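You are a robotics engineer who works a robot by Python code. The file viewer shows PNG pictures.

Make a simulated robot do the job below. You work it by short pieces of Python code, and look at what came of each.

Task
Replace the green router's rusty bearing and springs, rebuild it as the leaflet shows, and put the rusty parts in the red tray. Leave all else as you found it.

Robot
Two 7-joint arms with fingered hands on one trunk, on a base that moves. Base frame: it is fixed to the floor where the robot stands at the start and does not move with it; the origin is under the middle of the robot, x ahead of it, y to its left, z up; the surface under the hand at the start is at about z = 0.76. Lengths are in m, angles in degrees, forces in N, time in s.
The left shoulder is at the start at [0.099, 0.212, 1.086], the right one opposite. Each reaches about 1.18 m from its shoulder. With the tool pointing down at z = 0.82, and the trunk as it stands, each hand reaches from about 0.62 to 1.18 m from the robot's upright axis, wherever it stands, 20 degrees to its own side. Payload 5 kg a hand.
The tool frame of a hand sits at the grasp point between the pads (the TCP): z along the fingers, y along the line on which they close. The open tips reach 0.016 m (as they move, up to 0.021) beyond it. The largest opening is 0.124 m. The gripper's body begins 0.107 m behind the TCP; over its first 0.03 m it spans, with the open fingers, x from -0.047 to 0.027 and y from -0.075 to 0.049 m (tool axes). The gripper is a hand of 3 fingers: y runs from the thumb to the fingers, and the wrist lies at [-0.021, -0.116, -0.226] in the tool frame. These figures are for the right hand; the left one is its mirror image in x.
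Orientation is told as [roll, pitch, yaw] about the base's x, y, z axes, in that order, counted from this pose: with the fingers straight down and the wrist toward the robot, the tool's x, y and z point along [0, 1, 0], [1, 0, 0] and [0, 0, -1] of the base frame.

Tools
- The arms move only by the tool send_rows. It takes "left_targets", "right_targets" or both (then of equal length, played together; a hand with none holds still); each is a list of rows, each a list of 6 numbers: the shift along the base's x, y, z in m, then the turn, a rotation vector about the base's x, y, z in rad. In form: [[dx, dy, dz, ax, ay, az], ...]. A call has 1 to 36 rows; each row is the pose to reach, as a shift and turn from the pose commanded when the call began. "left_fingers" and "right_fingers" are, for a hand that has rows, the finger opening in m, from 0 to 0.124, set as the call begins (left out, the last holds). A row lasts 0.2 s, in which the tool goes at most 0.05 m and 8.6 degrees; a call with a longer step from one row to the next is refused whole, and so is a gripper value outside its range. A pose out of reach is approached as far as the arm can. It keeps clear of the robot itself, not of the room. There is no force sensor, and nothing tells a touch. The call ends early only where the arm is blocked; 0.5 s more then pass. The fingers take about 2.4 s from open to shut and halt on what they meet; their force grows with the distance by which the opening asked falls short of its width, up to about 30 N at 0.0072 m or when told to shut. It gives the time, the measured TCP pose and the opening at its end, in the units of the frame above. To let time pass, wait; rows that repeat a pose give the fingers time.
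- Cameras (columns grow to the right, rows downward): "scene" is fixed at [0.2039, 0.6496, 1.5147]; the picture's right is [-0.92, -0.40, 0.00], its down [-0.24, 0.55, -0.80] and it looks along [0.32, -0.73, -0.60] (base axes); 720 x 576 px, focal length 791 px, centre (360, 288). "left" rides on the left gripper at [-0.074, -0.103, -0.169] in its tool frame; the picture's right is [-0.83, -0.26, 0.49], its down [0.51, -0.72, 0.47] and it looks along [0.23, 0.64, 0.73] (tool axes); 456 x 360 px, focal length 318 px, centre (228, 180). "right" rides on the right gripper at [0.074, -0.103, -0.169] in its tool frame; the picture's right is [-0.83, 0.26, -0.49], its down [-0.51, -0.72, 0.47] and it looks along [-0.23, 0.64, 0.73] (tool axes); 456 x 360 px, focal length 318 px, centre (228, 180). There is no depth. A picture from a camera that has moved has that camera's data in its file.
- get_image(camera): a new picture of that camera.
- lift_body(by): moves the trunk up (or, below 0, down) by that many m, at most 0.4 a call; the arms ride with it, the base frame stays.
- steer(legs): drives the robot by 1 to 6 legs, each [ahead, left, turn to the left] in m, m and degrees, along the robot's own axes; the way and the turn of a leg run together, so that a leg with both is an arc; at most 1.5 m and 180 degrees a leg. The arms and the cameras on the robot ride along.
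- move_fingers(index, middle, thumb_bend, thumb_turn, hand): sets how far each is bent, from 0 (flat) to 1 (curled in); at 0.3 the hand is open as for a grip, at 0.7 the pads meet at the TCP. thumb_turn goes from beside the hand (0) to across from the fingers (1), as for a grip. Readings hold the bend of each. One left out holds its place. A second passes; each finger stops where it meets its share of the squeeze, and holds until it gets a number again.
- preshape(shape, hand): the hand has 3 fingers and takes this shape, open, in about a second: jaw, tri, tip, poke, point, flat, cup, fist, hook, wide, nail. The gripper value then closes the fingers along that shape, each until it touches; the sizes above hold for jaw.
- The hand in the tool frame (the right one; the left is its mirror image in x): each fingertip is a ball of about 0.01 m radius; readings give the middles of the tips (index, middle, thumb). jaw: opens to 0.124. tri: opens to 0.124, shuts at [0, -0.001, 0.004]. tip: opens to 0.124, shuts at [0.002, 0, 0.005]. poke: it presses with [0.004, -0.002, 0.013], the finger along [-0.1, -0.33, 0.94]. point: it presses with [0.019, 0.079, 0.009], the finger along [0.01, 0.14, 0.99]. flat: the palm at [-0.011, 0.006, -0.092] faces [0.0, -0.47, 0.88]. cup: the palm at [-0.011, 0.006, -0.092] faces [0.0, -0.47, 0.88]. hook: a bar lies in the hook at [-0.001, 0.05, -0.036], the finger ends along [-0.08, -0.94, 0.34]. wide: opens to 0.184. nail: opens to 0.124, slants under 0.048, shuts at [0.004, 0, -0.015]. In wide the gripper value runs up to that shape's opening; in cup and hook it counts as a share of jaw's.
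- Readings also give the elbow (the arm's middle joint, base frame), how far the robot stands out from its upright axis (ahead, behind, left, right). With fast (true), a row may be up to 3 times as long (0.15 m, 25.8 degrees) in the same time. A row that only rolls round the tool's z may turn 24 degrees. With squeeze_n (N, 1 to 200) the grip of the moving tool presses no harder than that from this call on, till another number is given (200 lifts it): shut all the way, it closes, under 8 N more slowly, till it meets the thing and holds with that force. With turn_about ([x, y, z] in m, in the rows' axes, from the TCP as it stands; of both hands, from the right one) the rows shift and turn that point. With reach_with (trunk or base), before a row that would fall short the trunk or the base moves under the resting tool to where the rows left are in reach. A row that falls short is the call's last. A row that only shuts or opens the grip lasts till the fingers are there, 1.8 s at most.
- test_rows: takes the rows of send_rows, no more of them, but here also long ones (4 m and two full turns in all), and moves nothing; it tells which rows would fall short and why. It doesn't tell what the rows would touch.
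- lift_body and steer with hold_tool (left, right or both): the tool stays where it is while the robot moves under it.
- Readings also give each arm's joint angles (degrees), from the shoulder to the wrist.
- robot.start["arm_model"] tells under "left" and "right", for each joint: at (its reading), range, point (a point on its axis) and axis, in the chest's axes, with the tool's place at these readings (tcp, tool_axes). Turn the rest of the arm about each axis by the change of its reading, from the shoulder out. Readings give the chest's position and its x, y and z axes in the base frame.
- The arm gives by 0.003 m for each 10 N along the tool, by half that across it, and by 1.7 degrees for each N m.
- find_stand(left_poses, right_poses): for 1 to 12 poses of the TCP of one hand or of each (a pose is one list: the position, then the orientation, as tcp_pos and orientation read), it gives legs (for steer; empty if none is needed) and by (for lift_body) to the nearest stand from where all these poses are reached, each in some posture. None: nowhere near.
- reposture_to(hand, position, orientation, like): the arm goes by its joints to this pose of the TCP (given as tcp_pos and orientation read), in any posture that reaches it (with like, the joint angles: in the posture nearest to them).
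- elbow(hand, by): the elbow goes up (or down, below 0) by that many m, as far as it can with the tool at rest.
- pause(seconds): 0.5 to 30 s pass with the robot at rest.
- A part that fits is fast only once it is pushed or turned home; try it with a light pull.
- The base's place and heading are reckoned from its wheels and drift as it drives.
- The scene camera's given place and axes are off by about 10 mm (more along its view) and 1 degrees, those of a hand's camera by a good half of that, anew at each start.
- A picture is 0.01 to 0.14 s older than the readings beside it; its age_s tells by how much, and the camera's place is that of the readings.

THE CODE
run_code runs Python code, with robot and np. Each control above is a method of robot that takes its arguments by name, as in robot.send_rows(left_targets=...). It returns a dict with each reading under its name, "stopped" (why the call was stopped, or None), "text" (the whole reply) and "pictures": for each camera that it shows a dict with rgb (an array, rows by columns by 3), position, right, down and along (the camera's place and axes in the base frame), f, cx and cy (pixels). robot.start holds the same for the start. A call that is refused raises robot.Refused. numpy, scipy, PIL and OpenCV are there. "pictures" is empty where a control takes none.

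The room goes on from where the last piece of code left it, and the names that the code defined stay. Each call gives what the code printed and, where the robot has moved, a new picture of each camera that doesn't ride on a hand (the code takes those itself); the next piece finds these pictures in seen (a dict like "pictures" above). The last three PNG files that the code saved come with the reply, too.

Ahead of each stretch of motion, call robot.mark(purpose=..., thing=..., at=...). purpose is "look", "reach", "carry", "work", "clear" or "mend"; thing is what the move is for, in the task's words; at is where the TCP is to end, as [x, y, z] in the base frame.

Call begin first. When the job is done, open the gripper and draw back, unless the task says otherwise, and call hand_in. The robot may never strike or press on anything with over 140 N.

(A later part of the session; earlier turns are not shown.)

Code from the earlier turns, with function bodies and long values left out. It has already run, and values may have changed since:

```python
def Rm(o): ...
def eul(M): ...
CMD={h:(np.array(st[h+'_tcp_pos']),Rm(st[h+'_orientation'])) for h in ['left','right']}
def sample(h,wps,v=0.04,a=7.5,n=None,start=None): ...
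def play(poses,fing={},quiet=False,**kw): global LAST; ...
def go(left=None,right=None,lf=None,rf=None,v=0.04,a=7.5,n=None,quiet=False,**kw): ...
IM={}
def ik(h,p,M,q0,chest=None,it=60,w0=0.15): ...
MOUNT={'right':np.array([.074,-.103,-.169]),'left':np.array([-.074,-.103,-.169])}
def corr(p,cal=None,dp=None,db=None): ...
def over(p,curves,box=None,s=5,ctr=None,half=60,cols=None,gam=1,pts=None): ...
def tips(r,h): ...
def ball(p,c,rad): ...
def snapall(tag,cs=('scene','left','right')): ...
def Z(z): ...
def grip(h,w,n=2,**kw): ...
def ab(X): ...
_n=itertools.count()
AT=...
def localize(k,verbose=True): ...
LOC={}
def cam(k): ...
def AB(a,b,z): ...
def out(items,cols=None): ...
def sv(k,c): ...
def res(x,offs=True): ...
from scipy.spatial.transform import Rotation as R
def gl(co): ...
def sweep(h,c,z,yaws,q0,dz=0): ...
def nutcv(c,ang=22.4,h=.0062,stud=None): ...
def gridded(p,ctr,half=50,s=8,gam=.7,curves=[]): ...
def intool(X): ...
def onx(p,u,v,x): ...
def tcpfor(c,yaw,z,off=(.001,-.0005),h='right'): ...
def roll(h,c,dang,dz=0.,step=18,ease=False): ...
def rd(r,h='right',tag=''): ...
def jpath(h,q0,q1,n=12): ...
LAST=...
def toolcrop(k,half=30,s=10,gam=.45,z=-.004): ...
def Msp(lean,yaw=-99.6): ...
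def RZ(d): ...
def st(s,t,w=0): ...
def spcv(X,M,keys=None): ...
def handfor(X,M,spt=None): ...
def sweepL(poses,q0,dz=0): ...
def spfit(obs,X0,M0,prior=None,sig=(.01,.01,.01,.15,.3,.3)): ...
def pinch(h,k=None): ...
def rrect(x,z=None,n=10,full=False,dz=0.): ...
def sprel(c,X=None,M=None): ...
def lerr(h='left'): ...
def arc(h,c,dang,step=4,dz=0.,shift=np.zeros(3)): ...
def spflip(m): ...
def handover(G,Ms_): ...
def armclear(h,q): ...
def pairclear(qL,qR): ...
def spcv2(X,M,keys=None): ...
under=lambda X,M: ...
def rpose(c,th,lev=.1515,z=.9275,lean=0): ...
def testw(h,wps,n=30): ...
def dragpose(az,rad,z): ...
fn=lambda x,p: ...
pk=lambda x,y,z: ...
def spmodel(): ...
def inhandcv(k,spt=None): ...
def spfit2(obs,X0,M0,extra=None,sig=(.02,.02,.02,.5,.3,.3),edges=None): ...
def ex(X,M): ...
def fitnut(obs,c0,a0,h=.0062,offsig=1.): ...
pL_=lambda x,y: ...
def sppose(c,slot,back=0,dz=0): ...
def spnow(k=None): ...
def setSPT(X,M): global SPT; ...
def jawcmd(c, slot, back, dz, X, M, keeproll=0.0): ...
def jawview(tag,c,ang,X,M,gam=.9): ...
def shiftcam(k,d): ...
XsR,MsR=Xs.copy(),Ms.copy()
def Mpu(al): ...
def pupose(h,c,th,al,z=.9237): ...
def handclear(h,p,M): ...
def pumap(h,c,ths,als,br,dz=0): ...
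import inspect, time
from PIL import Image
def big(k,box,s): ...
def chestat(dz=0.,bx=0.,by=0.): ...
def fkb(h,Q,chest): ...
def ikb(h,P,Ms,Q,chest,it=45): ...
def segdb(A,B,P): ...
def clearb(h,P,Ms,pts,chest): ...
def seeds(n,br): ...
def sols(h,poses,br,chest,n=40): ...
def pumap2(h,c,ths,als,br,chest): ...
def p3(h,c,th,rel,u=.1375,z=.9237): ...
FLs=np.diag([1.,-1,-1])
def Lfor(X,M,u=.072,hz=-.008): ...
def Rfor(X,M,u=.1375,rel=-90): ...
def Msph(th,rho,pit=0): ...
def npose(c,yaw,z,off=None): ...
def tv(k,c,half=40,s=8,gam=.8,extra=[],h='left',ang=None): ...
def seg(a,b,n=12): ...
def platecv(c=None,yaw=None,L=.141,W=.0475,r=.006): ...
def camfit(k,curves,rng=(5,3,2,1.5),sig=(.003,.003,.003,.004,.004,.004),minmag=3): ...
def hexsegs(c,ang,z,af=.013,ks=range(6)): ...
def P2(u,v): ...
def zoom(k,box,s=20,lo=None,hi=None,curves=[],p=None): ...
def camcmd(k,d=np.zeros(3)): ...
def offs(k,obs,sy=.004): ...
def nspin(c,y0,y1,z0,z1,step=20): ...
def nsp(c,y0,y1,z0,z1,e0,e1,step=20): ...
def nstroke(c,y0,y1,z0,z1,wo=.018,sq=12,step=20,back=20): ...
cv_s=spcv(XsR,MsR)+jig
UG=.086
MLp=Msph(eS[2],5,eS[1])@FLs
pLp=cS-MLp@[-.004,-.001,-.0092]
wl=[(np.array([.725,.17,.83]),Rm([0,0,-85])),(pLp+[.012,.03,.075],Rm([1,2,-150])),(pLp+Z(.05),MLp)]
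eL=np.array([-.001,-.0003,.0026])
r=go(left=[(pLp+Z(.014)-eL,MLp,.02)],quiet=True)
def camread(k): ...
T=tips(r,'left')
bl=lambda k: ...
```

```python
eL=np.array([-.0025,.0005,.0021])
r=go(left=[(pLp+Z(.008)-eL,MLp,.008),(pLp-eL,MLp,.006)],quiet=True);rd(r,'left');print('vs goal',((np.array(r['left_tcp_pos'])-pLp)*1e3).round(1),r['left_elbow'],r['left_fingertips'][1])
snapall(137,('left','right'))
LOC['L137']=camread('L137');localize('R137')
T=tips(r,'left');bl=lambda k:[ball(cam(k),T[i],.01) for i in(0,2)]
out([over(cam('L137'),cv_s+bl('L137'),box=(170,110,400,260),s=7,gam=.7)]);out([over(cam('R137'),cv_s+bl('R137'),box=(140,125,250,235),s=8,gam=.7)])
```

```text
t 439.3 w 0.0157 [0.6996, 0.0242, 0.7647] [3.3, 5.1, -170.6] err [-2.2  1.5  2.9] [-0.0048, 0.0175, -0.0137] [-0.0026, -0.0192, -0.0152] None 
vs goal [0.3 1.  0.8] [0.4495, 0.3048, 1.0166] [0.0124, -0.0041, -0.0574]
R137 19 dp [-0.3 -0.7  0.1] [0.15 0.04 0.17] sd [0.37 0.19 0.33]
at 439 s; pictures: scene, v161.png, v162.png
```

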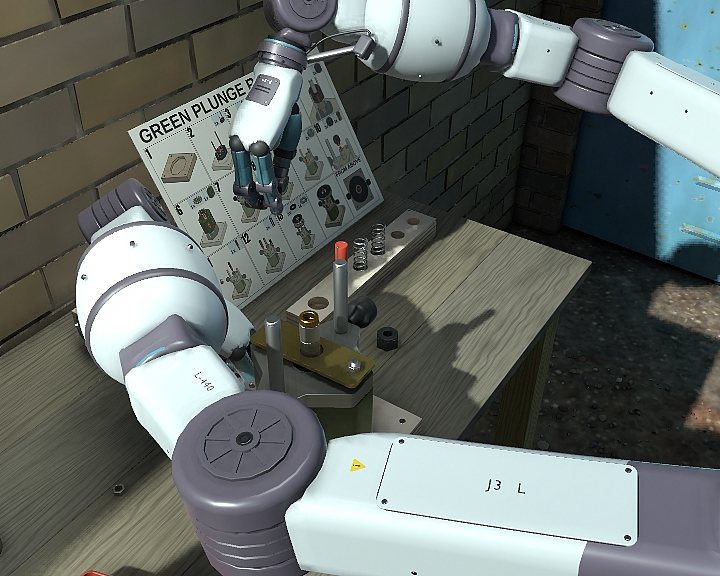

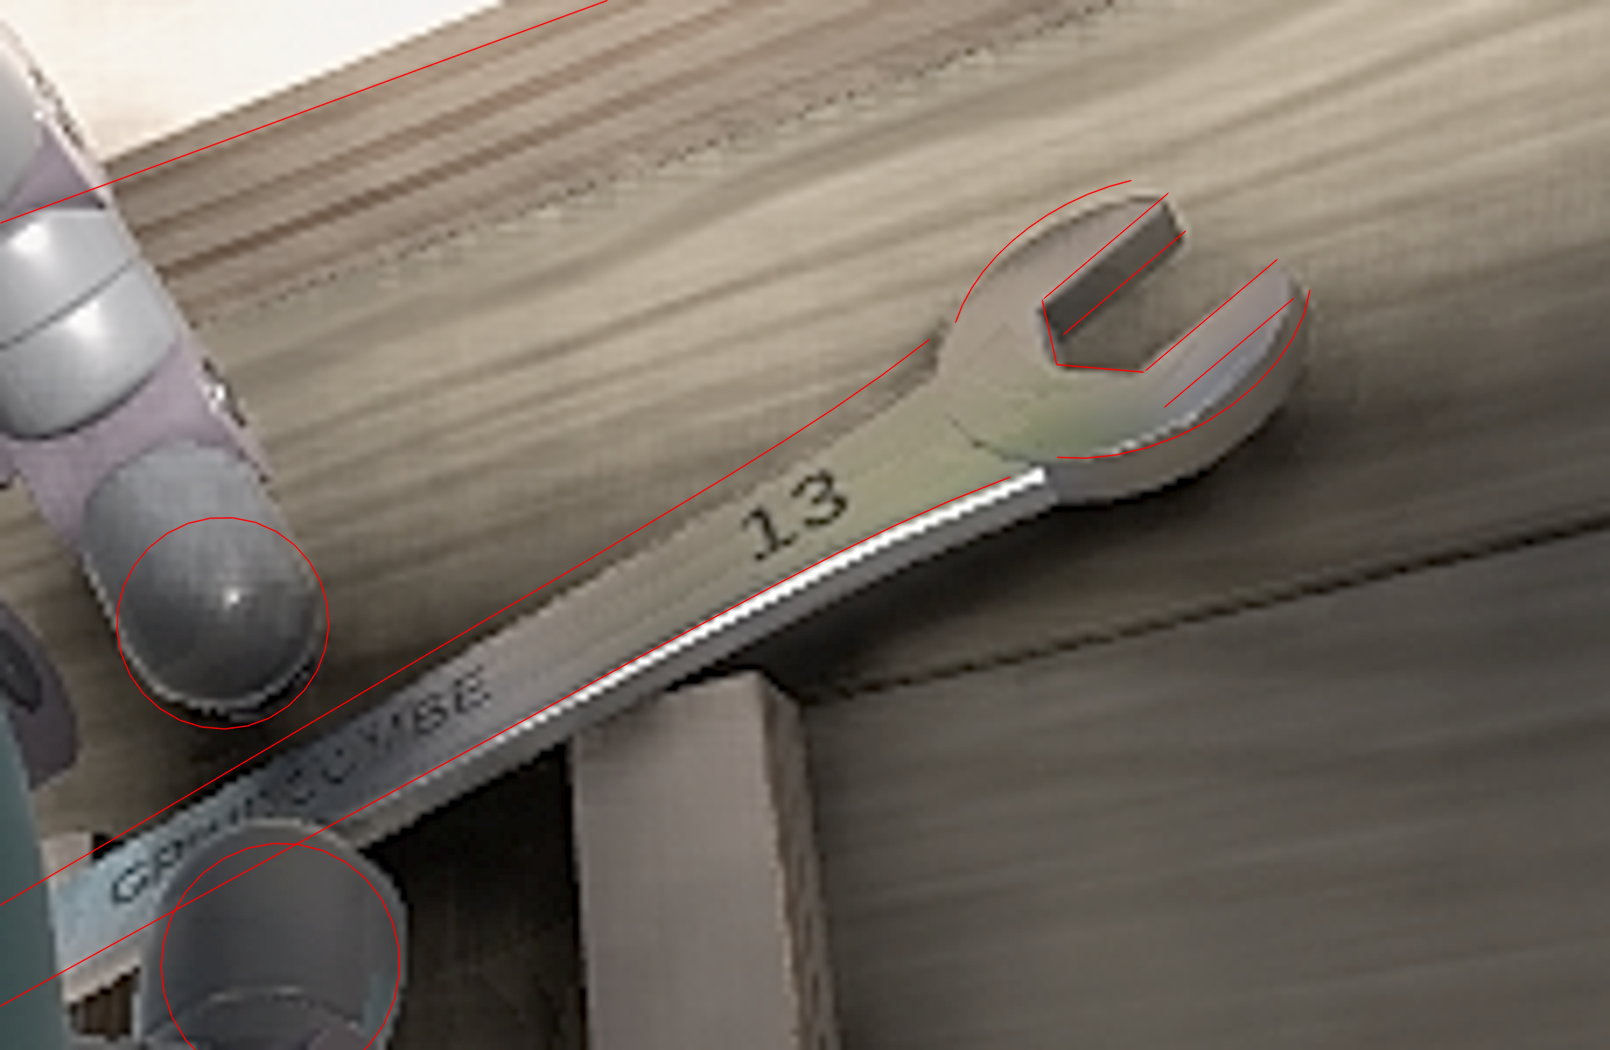

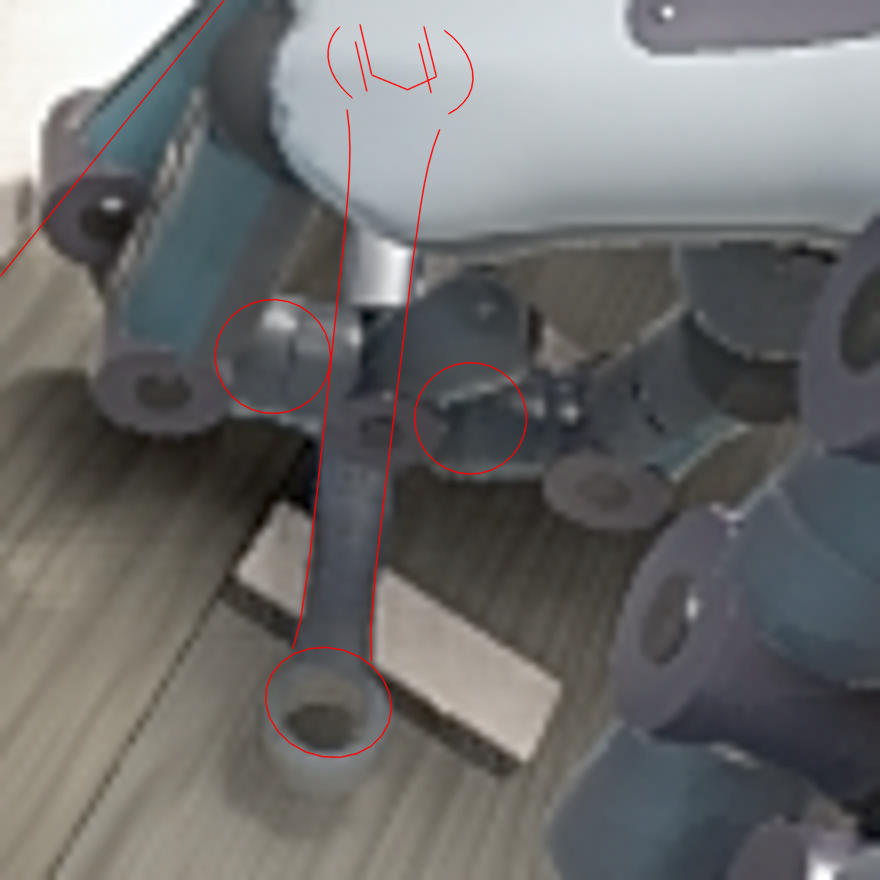

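```python
r=play({'left':[(CMD['left'][0]-Z(.0015),MLp)]*2},{'left':0.},quiet=True,squeeze_n=5);rd(r,'left')
r=grip('left',0.,n=1,squeeze_n=16)
snapall(138,('left','right'));LOC['L138']=camread('L138')
T=tips(r,'left')
out([over(cam('L138'),cv_s+bl('L138'),box=(170,110,400,260),s=5,gam=.7),over(cam('R137')|{'rgb':IM['R138']['rgb']},cv_s,box=(140,125,250,235),s=7,gam=.7)],2)
```

```text
t 440.2 w 0.0088 [0.7008, 0.0238, 0.7616] [3.3, 5.0, -170.6] err [-1.   1.1  1.3] [-0.0057, 0.0138, -0.0148] [-0.0033, -0.014, -0.0162] None 
left t 440.8 w 0.0078 tips [[-0.0065, 0.0127, -0.0146], [0.0137, -0.0038, -0.064], [-0.003, -0.014, -0.0161]] err [-0.9  1.2  1.6] [3.3, 5.1, -170.6] None
at 441 s; pictures: scene
```

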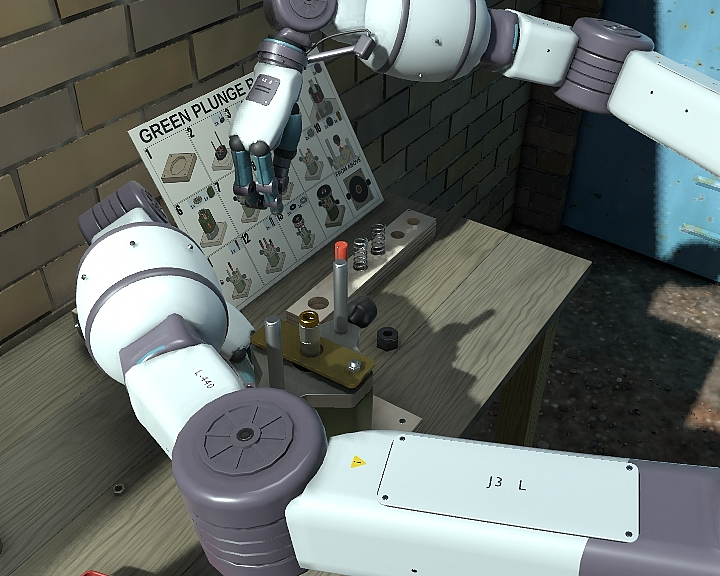

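```python
def out(items,cols=None):
    cols=cols or len(items);rows=[]
    for i in range(0,len(items),cols):
        it=[np.asarray(a) for a in items[i:i+cols]];H=max(a.shape[0] for a in it)
        rows.append(np.concatenate([np.pad(a,((0,H-a.shape[0]),(0,0),(0,0))) for a in it],1))
    W=max(a.shape[1] for a in rows);im=Image.fromarray(np.concatenate([np.pad(a,((0,0),(0,W-a.shape[1]),(0,0))) for a in rows],0))
    s=min(1,1990/im.width,1990/im.height)
    if s<1: im=im.resize((int(im.width*s),int(im.height*s)),Image.LANCZOS)
    im.save(f'v{next(_n)}.png');time.sleep(.05)
robot.mark(purpose='carry',thing='spanner',at=[.69,.02,.97])
r=go(left=[(CMD['left'][0]+Z(.02),None,.008)],quiet=True);rd(r,'left')
snapall(139,('left','right'));LOC['L139']=camread('L139');localize('R139')
l=IM['L138']['last'];d=np.array(r['left_tcp_pos'])-l['left_tcp_pos']
out([over(cam('L138'),cv_s,box=(170,110,400,260),s=4,gam=.7),over(cam('L139'),spcv(XsR+d,MsR),box=(170,110,400,260),s=4,gam=.7),over(cam('R137')|{'rgb':IM['R138']['rgb']},cv_s,box=(130,110,250,235),s=7,gam=.7),over(cam('R139'),spcv(XsR+d,MsR),box=(130,110,250,235),s=7,gam=.7)],2)
```

```text
t 442.1 w 0.006 [0.7019, 0.0249, 0.7827] [3.3, 5.1, -170.6] err [0.1 2.2 2.4] [-0.0058, 0.0135, -0.0139] [-0.003, -0.014, -0.0161] None 
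R139 18 dp [-0.4 -0.8  0.4] [0.17 0.06 0.19] sd [0.36 0.17 0.33]
at 442 s; pictures: scene, v164.png
```

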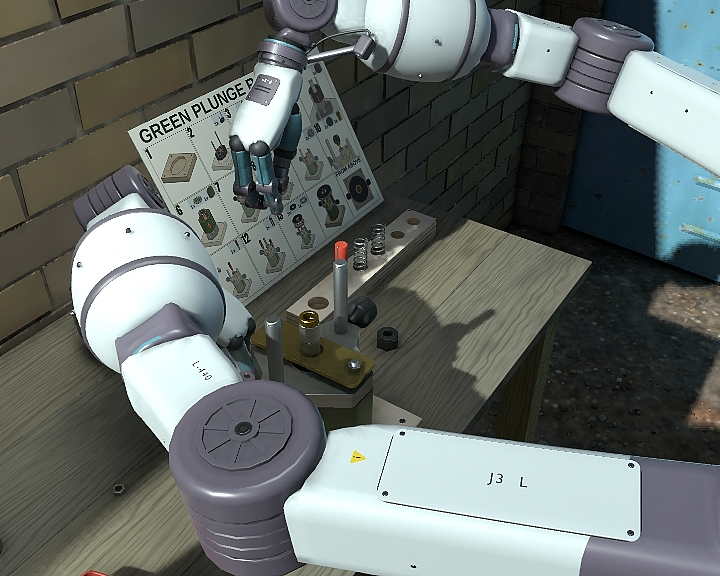

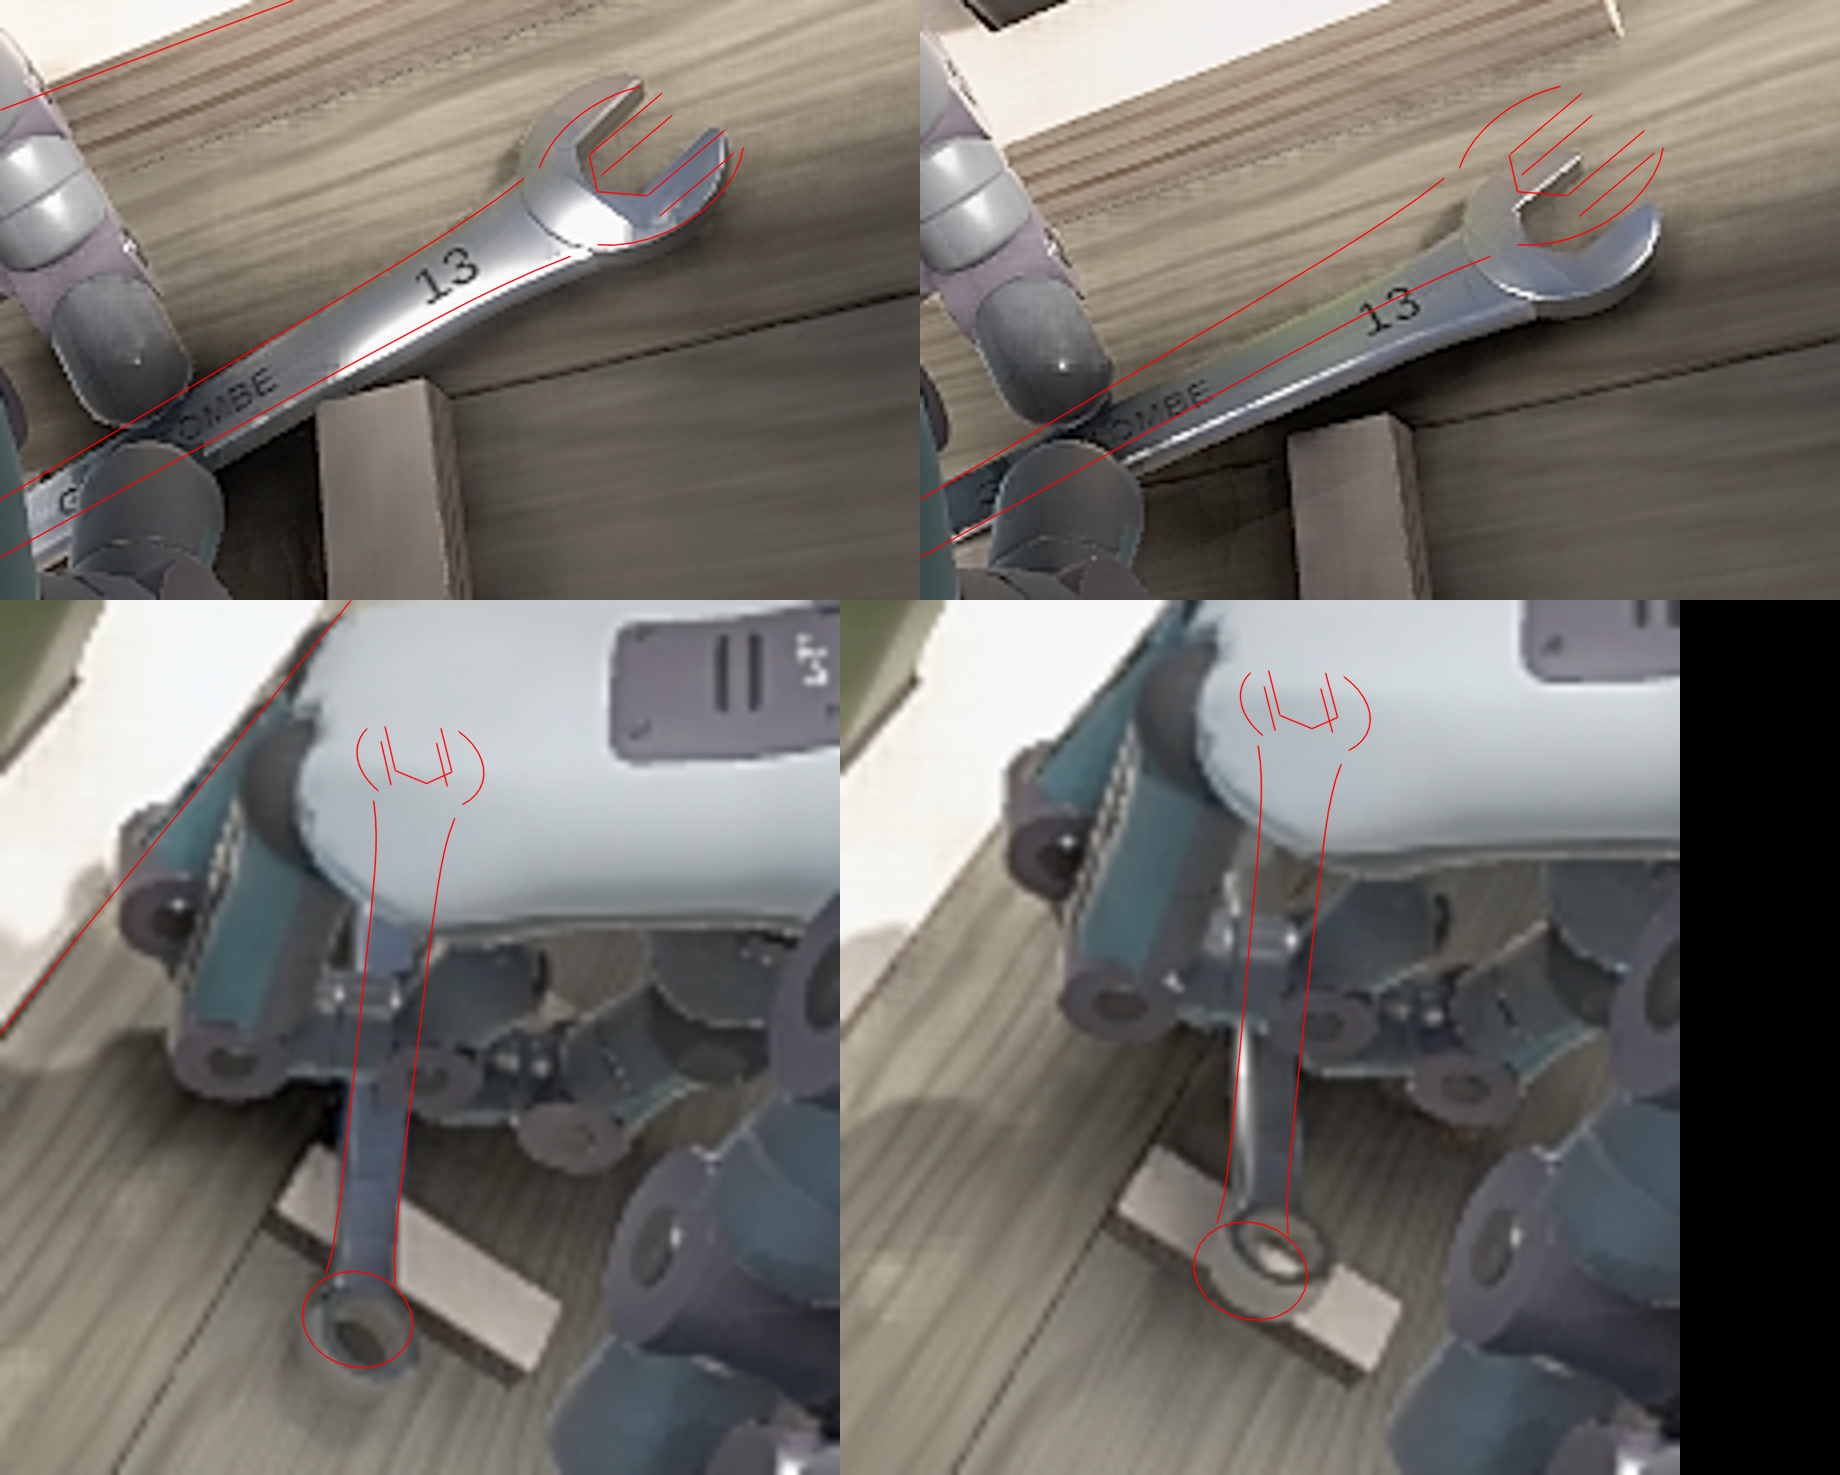

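```python
out([zoom('L139',(295,135,365,200),13),zoom('R139',(172,185,212,222),20)],2)
```

```text
at 442 s; pictures: v165.png
```

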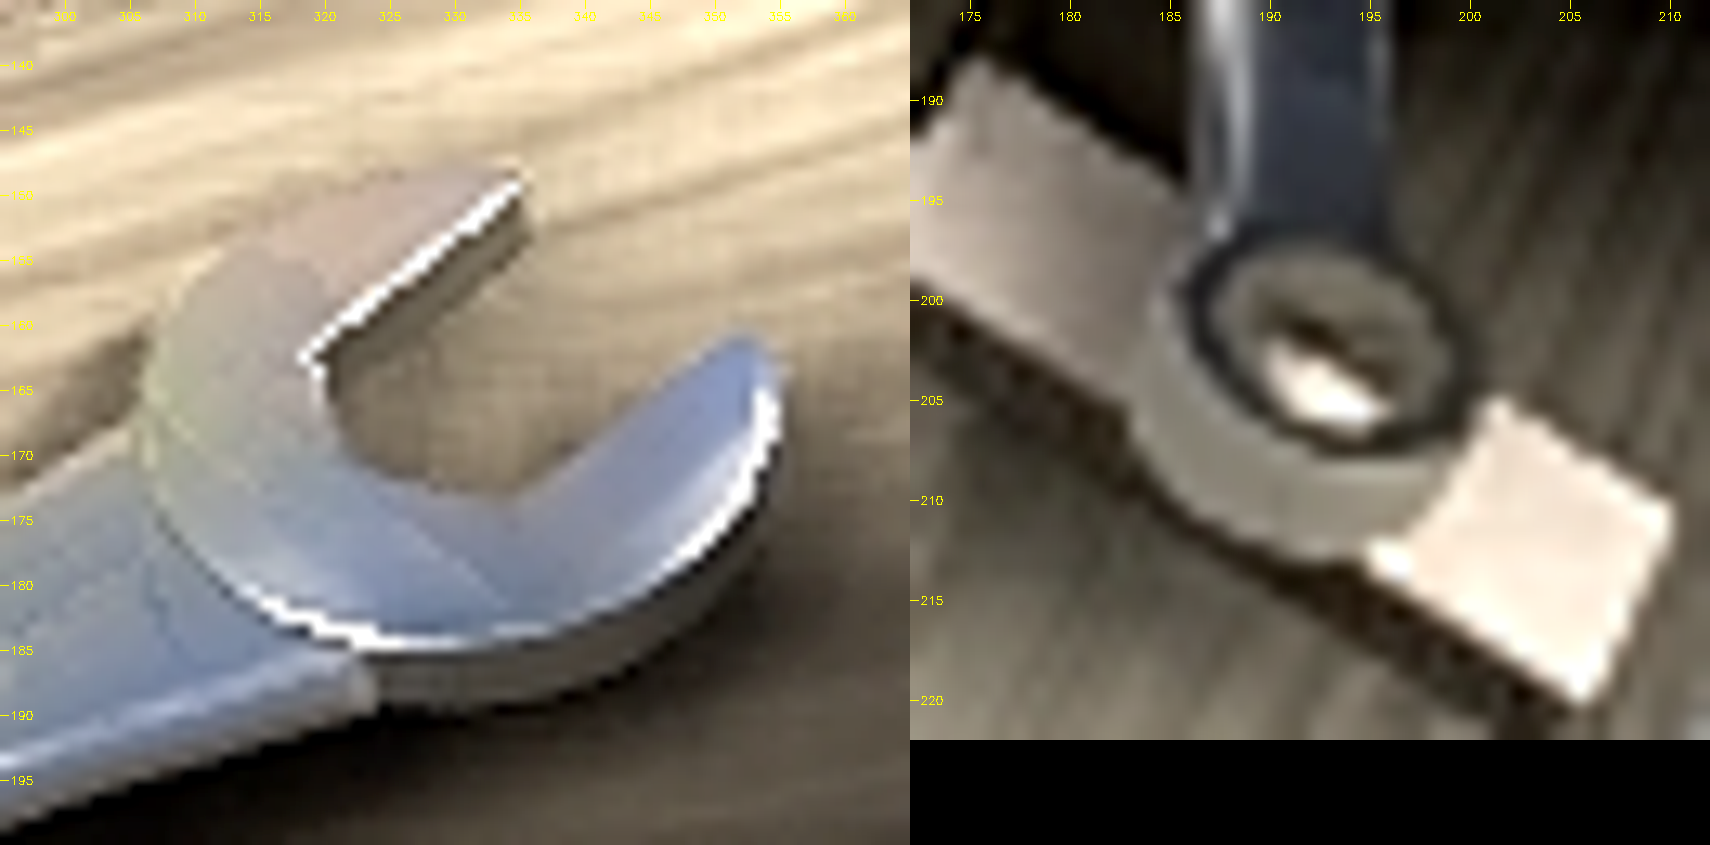

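```python
l=IM['L139']['last'];pL_h,ML_h=np.array(l['left_tcp_pos']),CMD['left'][1]
def inpinch(pl,Ml,sg=.0015): 
    def ex(X,M):
        c=Ml.T@(X+M@[UG,0,-.00275]-pl);return [(c[0]+.004)/.003,(c[1]+.0005)/sg,(c[2]+.009)/sg]
    return ex
X1,M1=spfit2([('L139','tr',335.5,148.8),('L139','cr',318.7,162.5),('L139','apex',321.8,170.5),('L139','cl',333.5,173.7),('L139','tl',352,160.8),('R139','ring',192.8,202,1.)],XsR+d,MsR,inpinch(pL_h,ML_h))
print('tip z',(X1+M1@[-.012,0,-.0055])[2],'in hand',(ML_h.T@(X1+M1@[UG,0,-.00275]-pL_h)).round(4),R.from_matrix((ML_h@FLs).T@M1).as_euler('xyz',degrees=True).round(1))
out([over(cam('L139'),spcv(X1,M1),box=(170,110,400,260),s=4,gam=.7),over(cam('R139'),spcv(X1,M1),box=(150,130,230,235),s=6,gam=.7),zoom('L139',(280,120,400,240),6)],3)
```

```text
res [-0.4  0.4 -0.4 -0.6 -0.1  0.8  0.1 -0.2  0.9 -0.3  0.3  0.1  0.7  1.  -0. ] sd [0.0009 0.0002 0.0017 0.0367 0.0132 0.0102]
X [0.6843 0.1097 0.7732] roll,pitch,yaw [  7.1 -14.1 -79.6]
tip z 0.7650307166759719 in hand [-0.002  0.001 -0.009] [  2.1 -10.9   2.1]
at 442 s; pictures: v166.png
```

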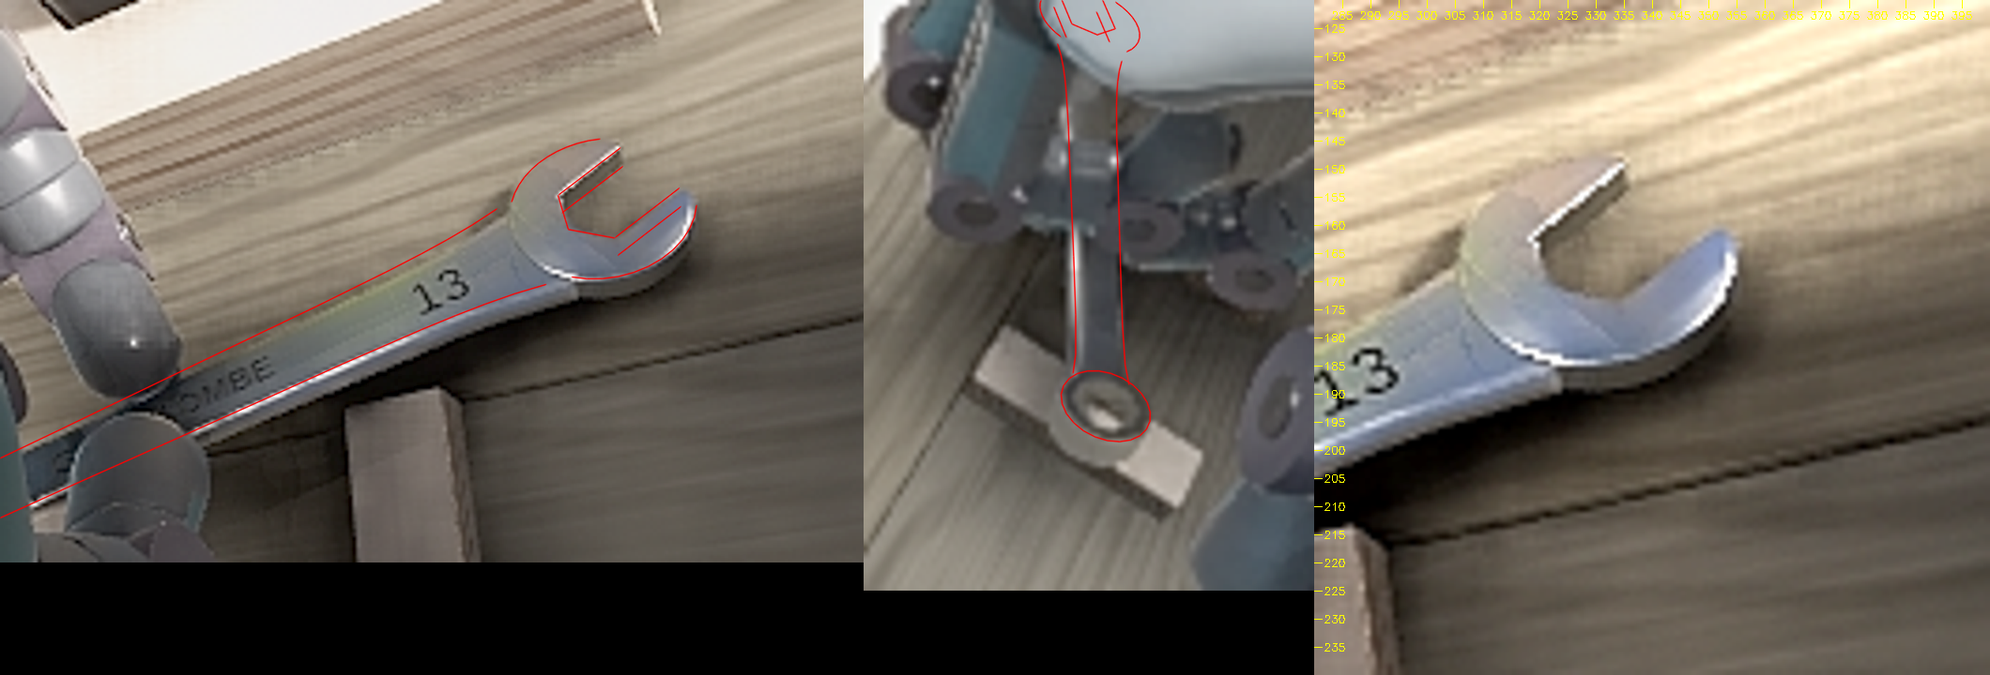

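```python
r=go(left=[(CMD['left'][0]+Z(.015),None,.008)],quiet=True);rd(r,'left')
snapall(140,('left','right'))
out([zoom('L139',(170,110,400,260),4),zoom('L140',(170,110,400,260),4)],2)
```

```text
t 443.0 w 0.0043 [0.7012, 0.0251, 0.7976] [3.3, 5.1, -170.6] err [-0.6  2.4  2.3] [-0.0058, 0.0135, -0.0139] [-0.0031, -0.013, -0.0172] None
at 443 s; pictures: scene, v167.png
```

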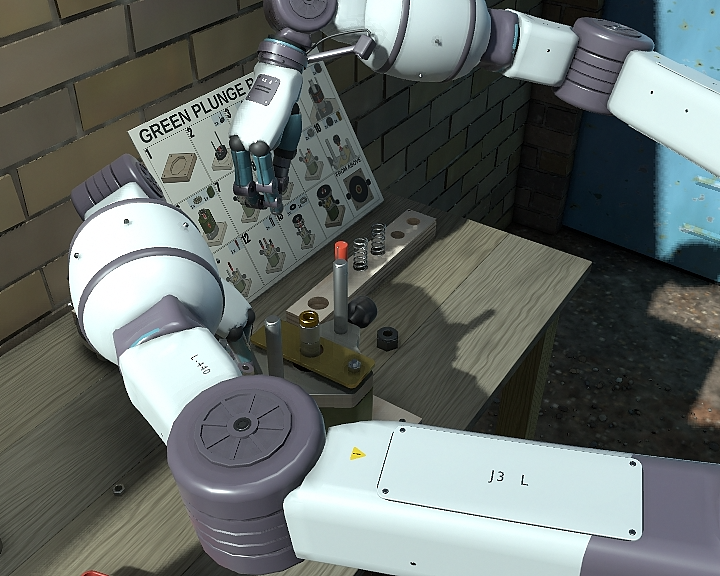

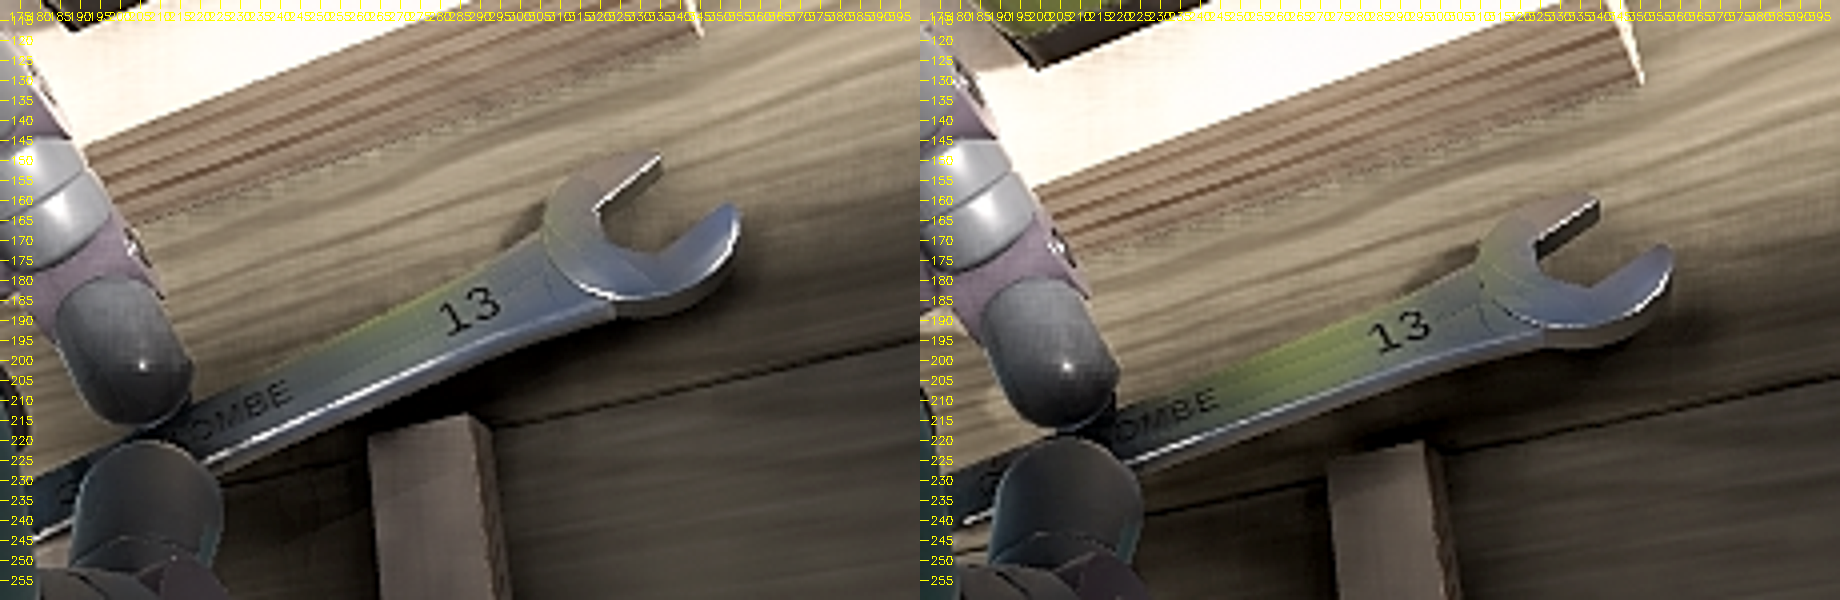

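```python
r=robot.pause(seconds=1.5);LAST=r;rd(r,'left')
snapall(141,('left','right'))
out([zoom('L140',(170,110,400,260),4),zoom('L141',(170,110,400,260),4)],2)
```

```text
t 444.5 w 0.0029 [0.7012, 0.025, 0.7975] [3.3, 5.0, -170.6] err [-0.6  2.3  2.2] [-0.0065, 0.0125, -0.0127] [-0.0032, -0.0131, -0.0157] None
at 444 s; pictures: scene, v168.png
```

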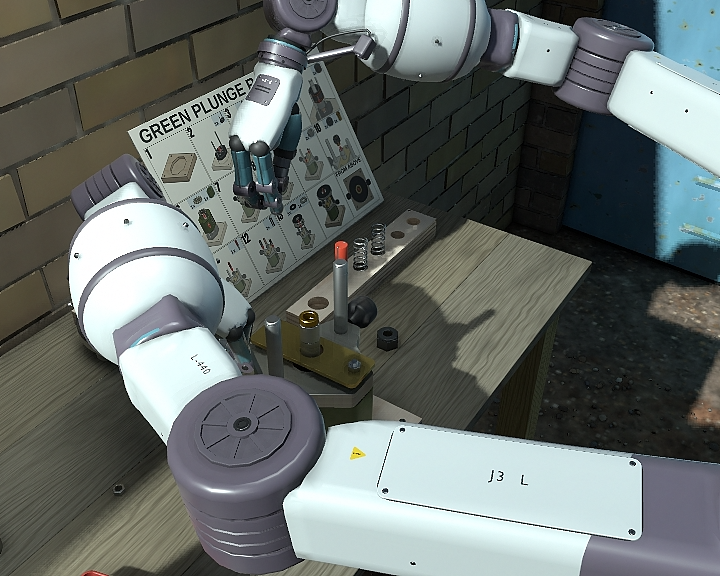

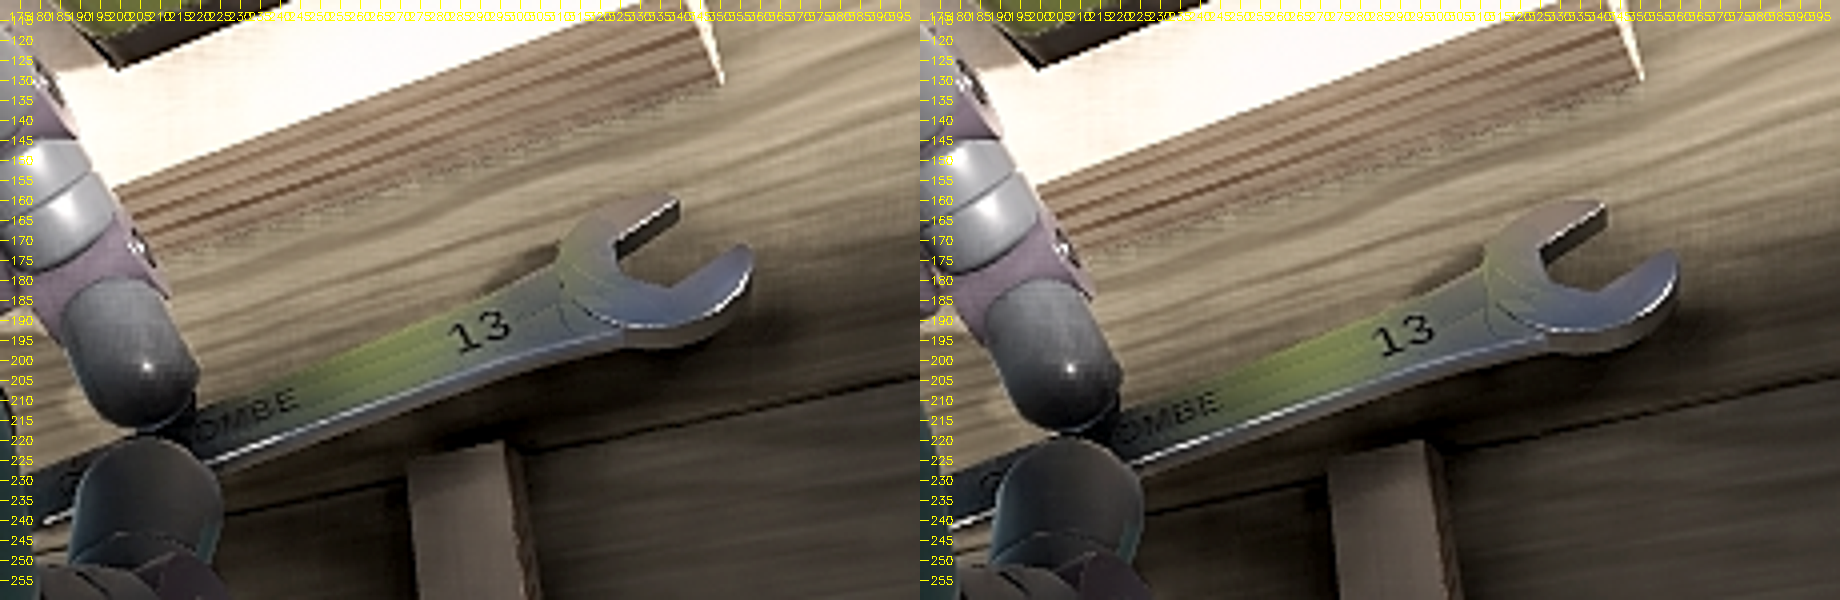

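```python
out([zoom('L93',(170,130,400,280),4),zoom('L141',(170,130,400,280),4)],2)
out([zoom('L141',(300,145,370,205),13),zoom('R141',(175,170,215,210),20)],2)
```

```text
at 444 s; pictures: v169.png, v170.png
```

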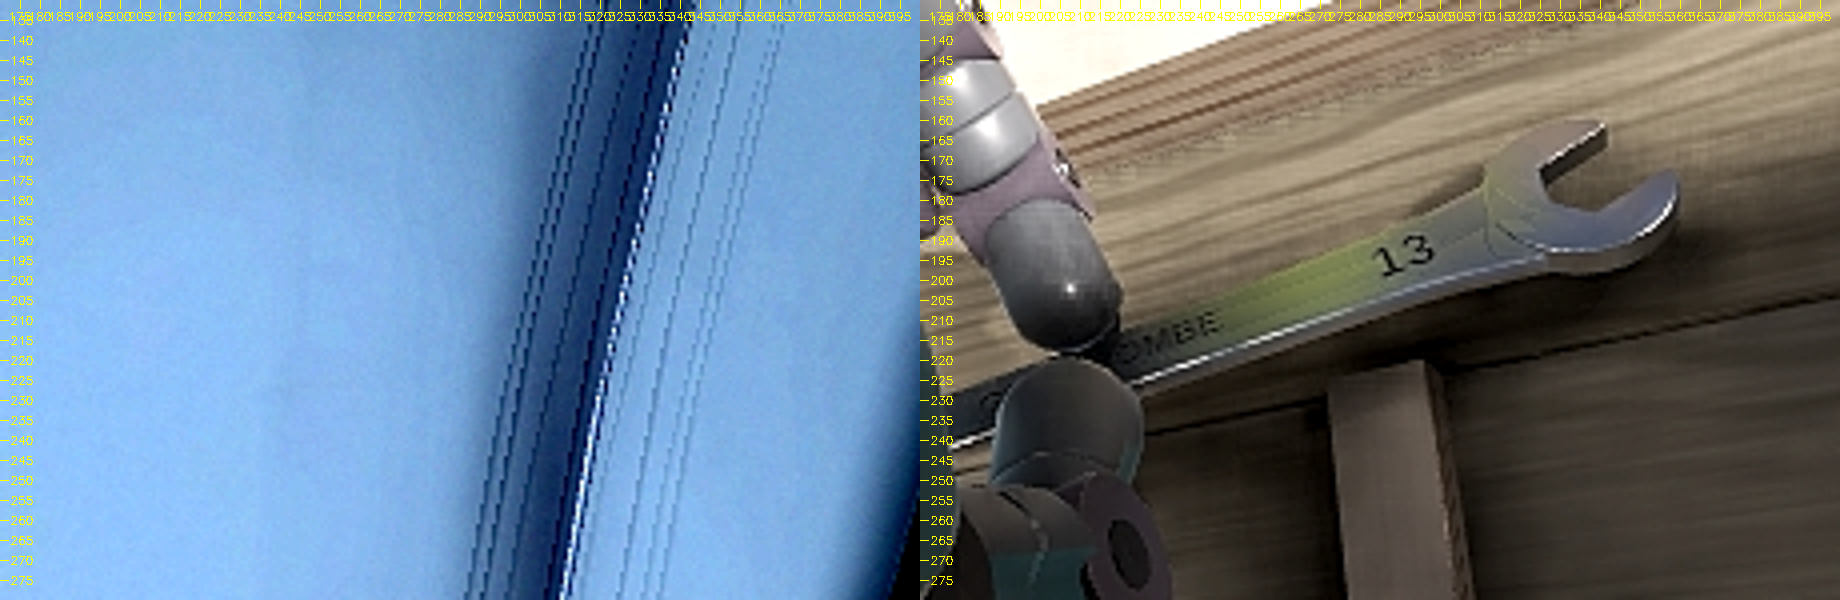

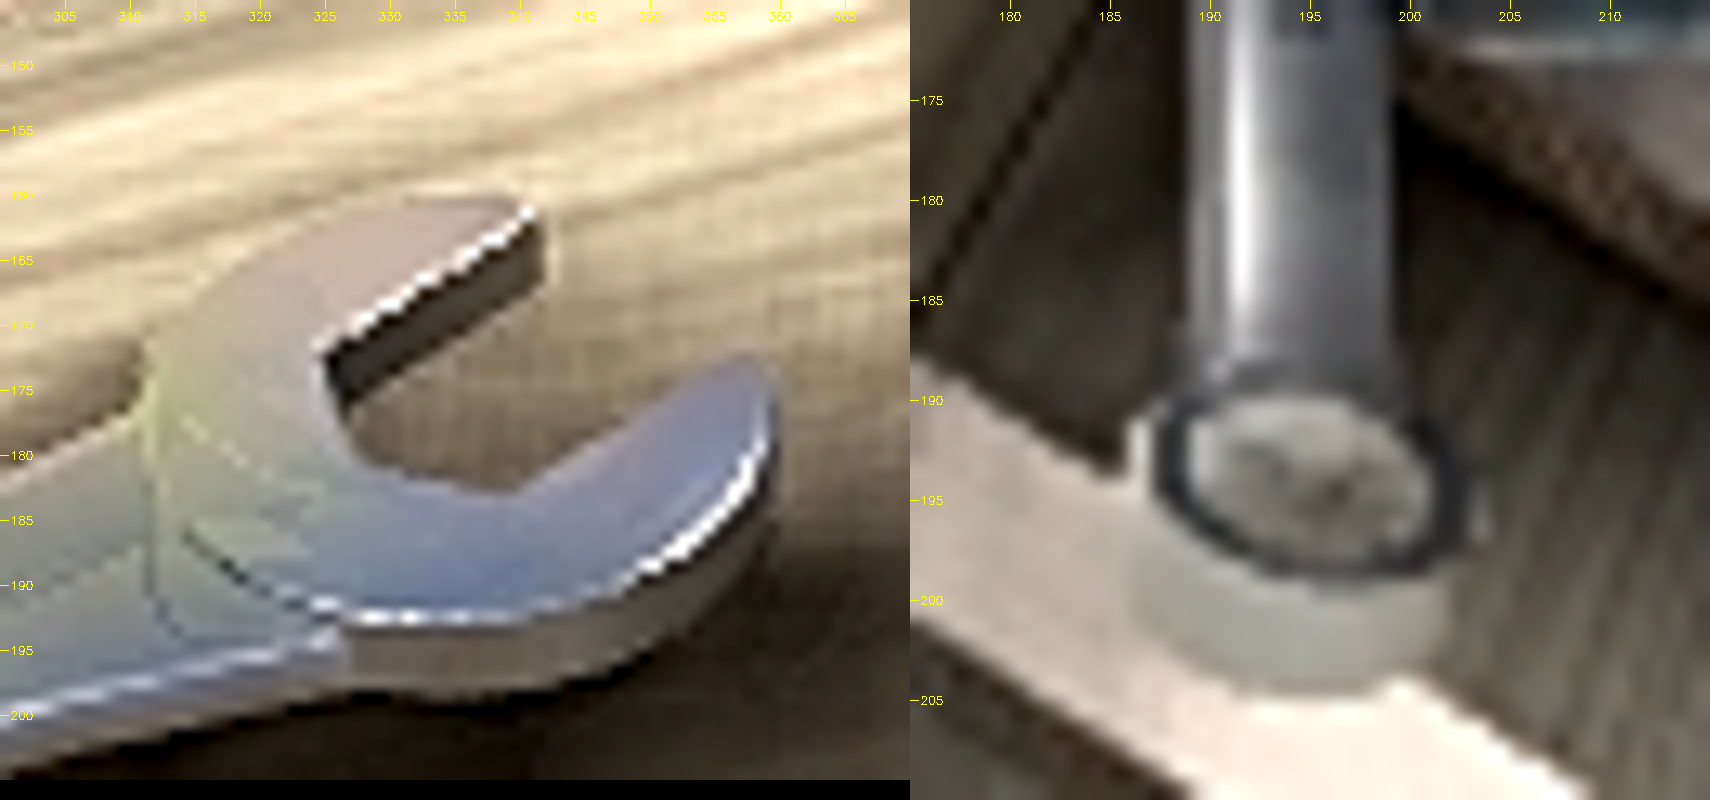

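```python
LOC['L141']=camread('L141');localize('R141')
l=IM['L141']['last'];pL_h,ML_h=np.array(l['left_tcp_pos']),CMD['left'][1]
X1,M1=spfit2([('L141','tr',341.5,161),('L141','cr',324.5,172),('L141','apex',327.7,180.3),('L141','cl',339.3,183),('L141','tl',357.3,172.2),('R141','ring',195.1,193.8,1.)],X1+Z(.008),M1,inpinch(pL_h,ML_h))
print('tip z',(X1+M1@[-.012,0,-.0055])[2],'in hand',(ML_h.T@(X1+M1@[UG,0,-.00275]-pL_h)).round(4),R.from_matrix((ML_h@FLs).T@M1).as_euler('xyz',degrees=True).round(1))
out([over(cam('L141'),spcv(X1,M1),box=(170,110,400,260),s=5,gam=.7),over(cam('R141'),spcv(X1,M1),box=(150,120,230,225),s=7,gam=.7)],2)
```

```text
R141 20 dp [-0.3 -0.6  0.3] [0.16 0.06 0.17] sd [0.37 0.17 0.33]
res [ 0.2 -0.1  0.   0.2 -0.8 -0.3 -0.9  0.1  1.4  0.   1.1 -0.4  0.3  1.   1.5] sd [0.0008 0.0002 0.0017 0.0338 0.012  0.0101]
X [0.6877 0.1101 0.7802] roll,pitch,yaw [ 13.6 -17.9 -82.5]
tip z 0.7714476602098442 in hand [-0.0031  0.0009 -0.0068] [  8.3 -14.9  -0.3]
at 444 s; pictures: v171.png
```

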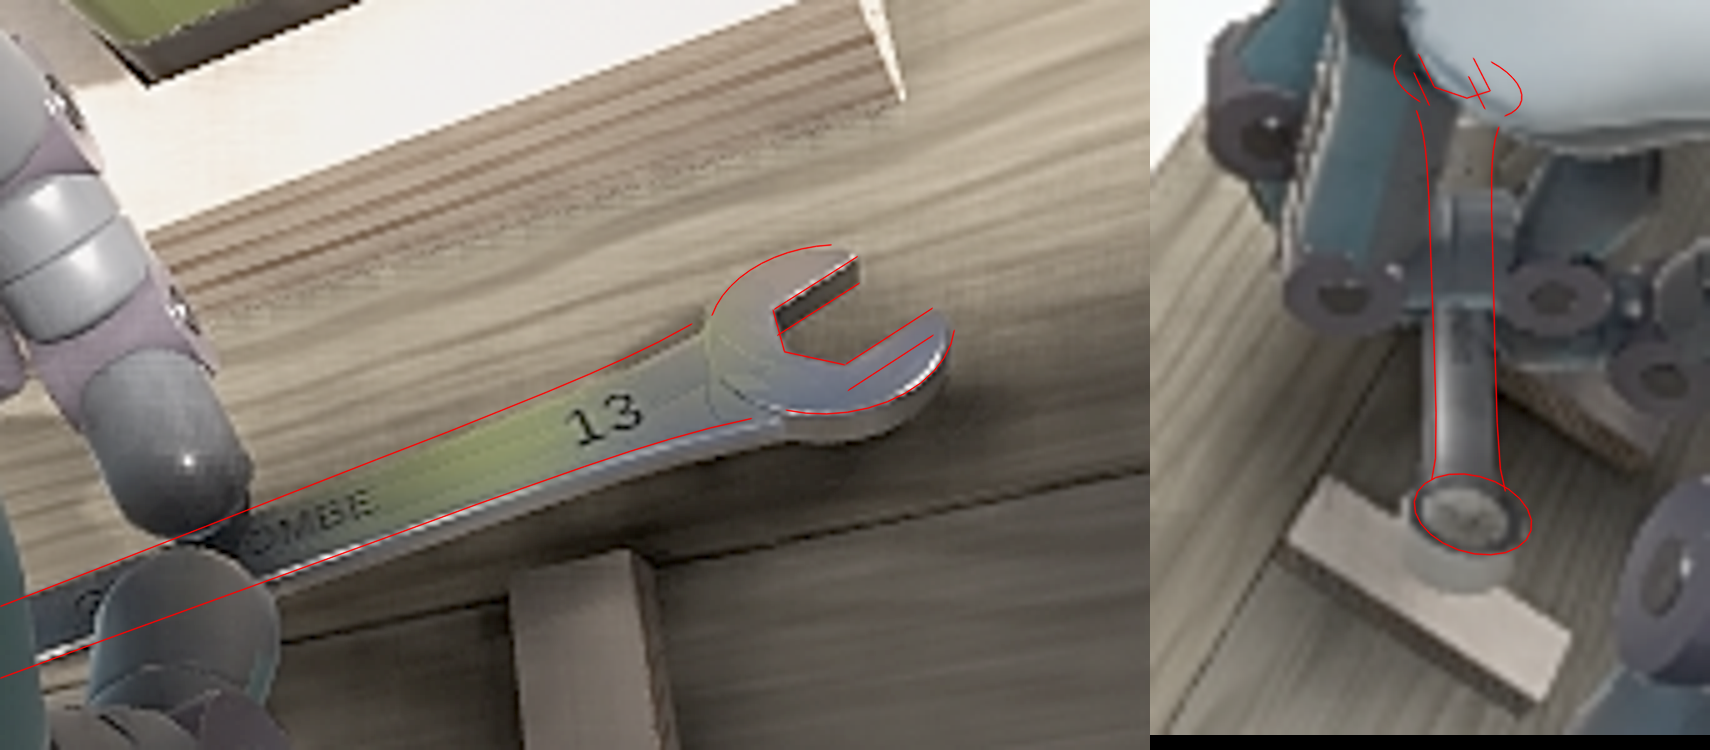

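```python
SPL=(ML_h.T@(X1-pL_h),ML_h.T@M1)
Mt=Msph(-80,7,-3);cC=AB(.708,.156,.7747);Xt=cC-Mt@[.068,0,-.00275]
pt,Mh=handfor(Xt,Mt,SPL);print(pt.round(4),eul(Mh),ab(Xt+Mt@[UG,0,0]),ab(Xt+Mt@[.033,0,-.005]),ab(Xt+Mt@[.103,0,-.005]))
eL=np.array([-.0006,.002,.002])
wl=[(pt+Z(.016)-eL,Mh,.015),(pt-eL,Mh,.008)]
ps=testw('left',wl,len(sample('left',wl,a=5)))
q=np.array(LAST['left_joint angles']);q,e=ik('left',pt,Mh,q,w0=.03);print(q.round(0),armclear('left',q))
```

```text
[0.7287 0.0077 0.7683] [ -11.9017   -1.2293 -169.7345] [0.7139 0.1392 0.7784] [0.6962 0.1888 0.7706] [0.7204 0.1232 0.7743]
every row is in reach
left 
[ 128.   -8. -129.   22.  142. -113. -139.] -0.0306023888724037
at 444 s; pictures: scene
```

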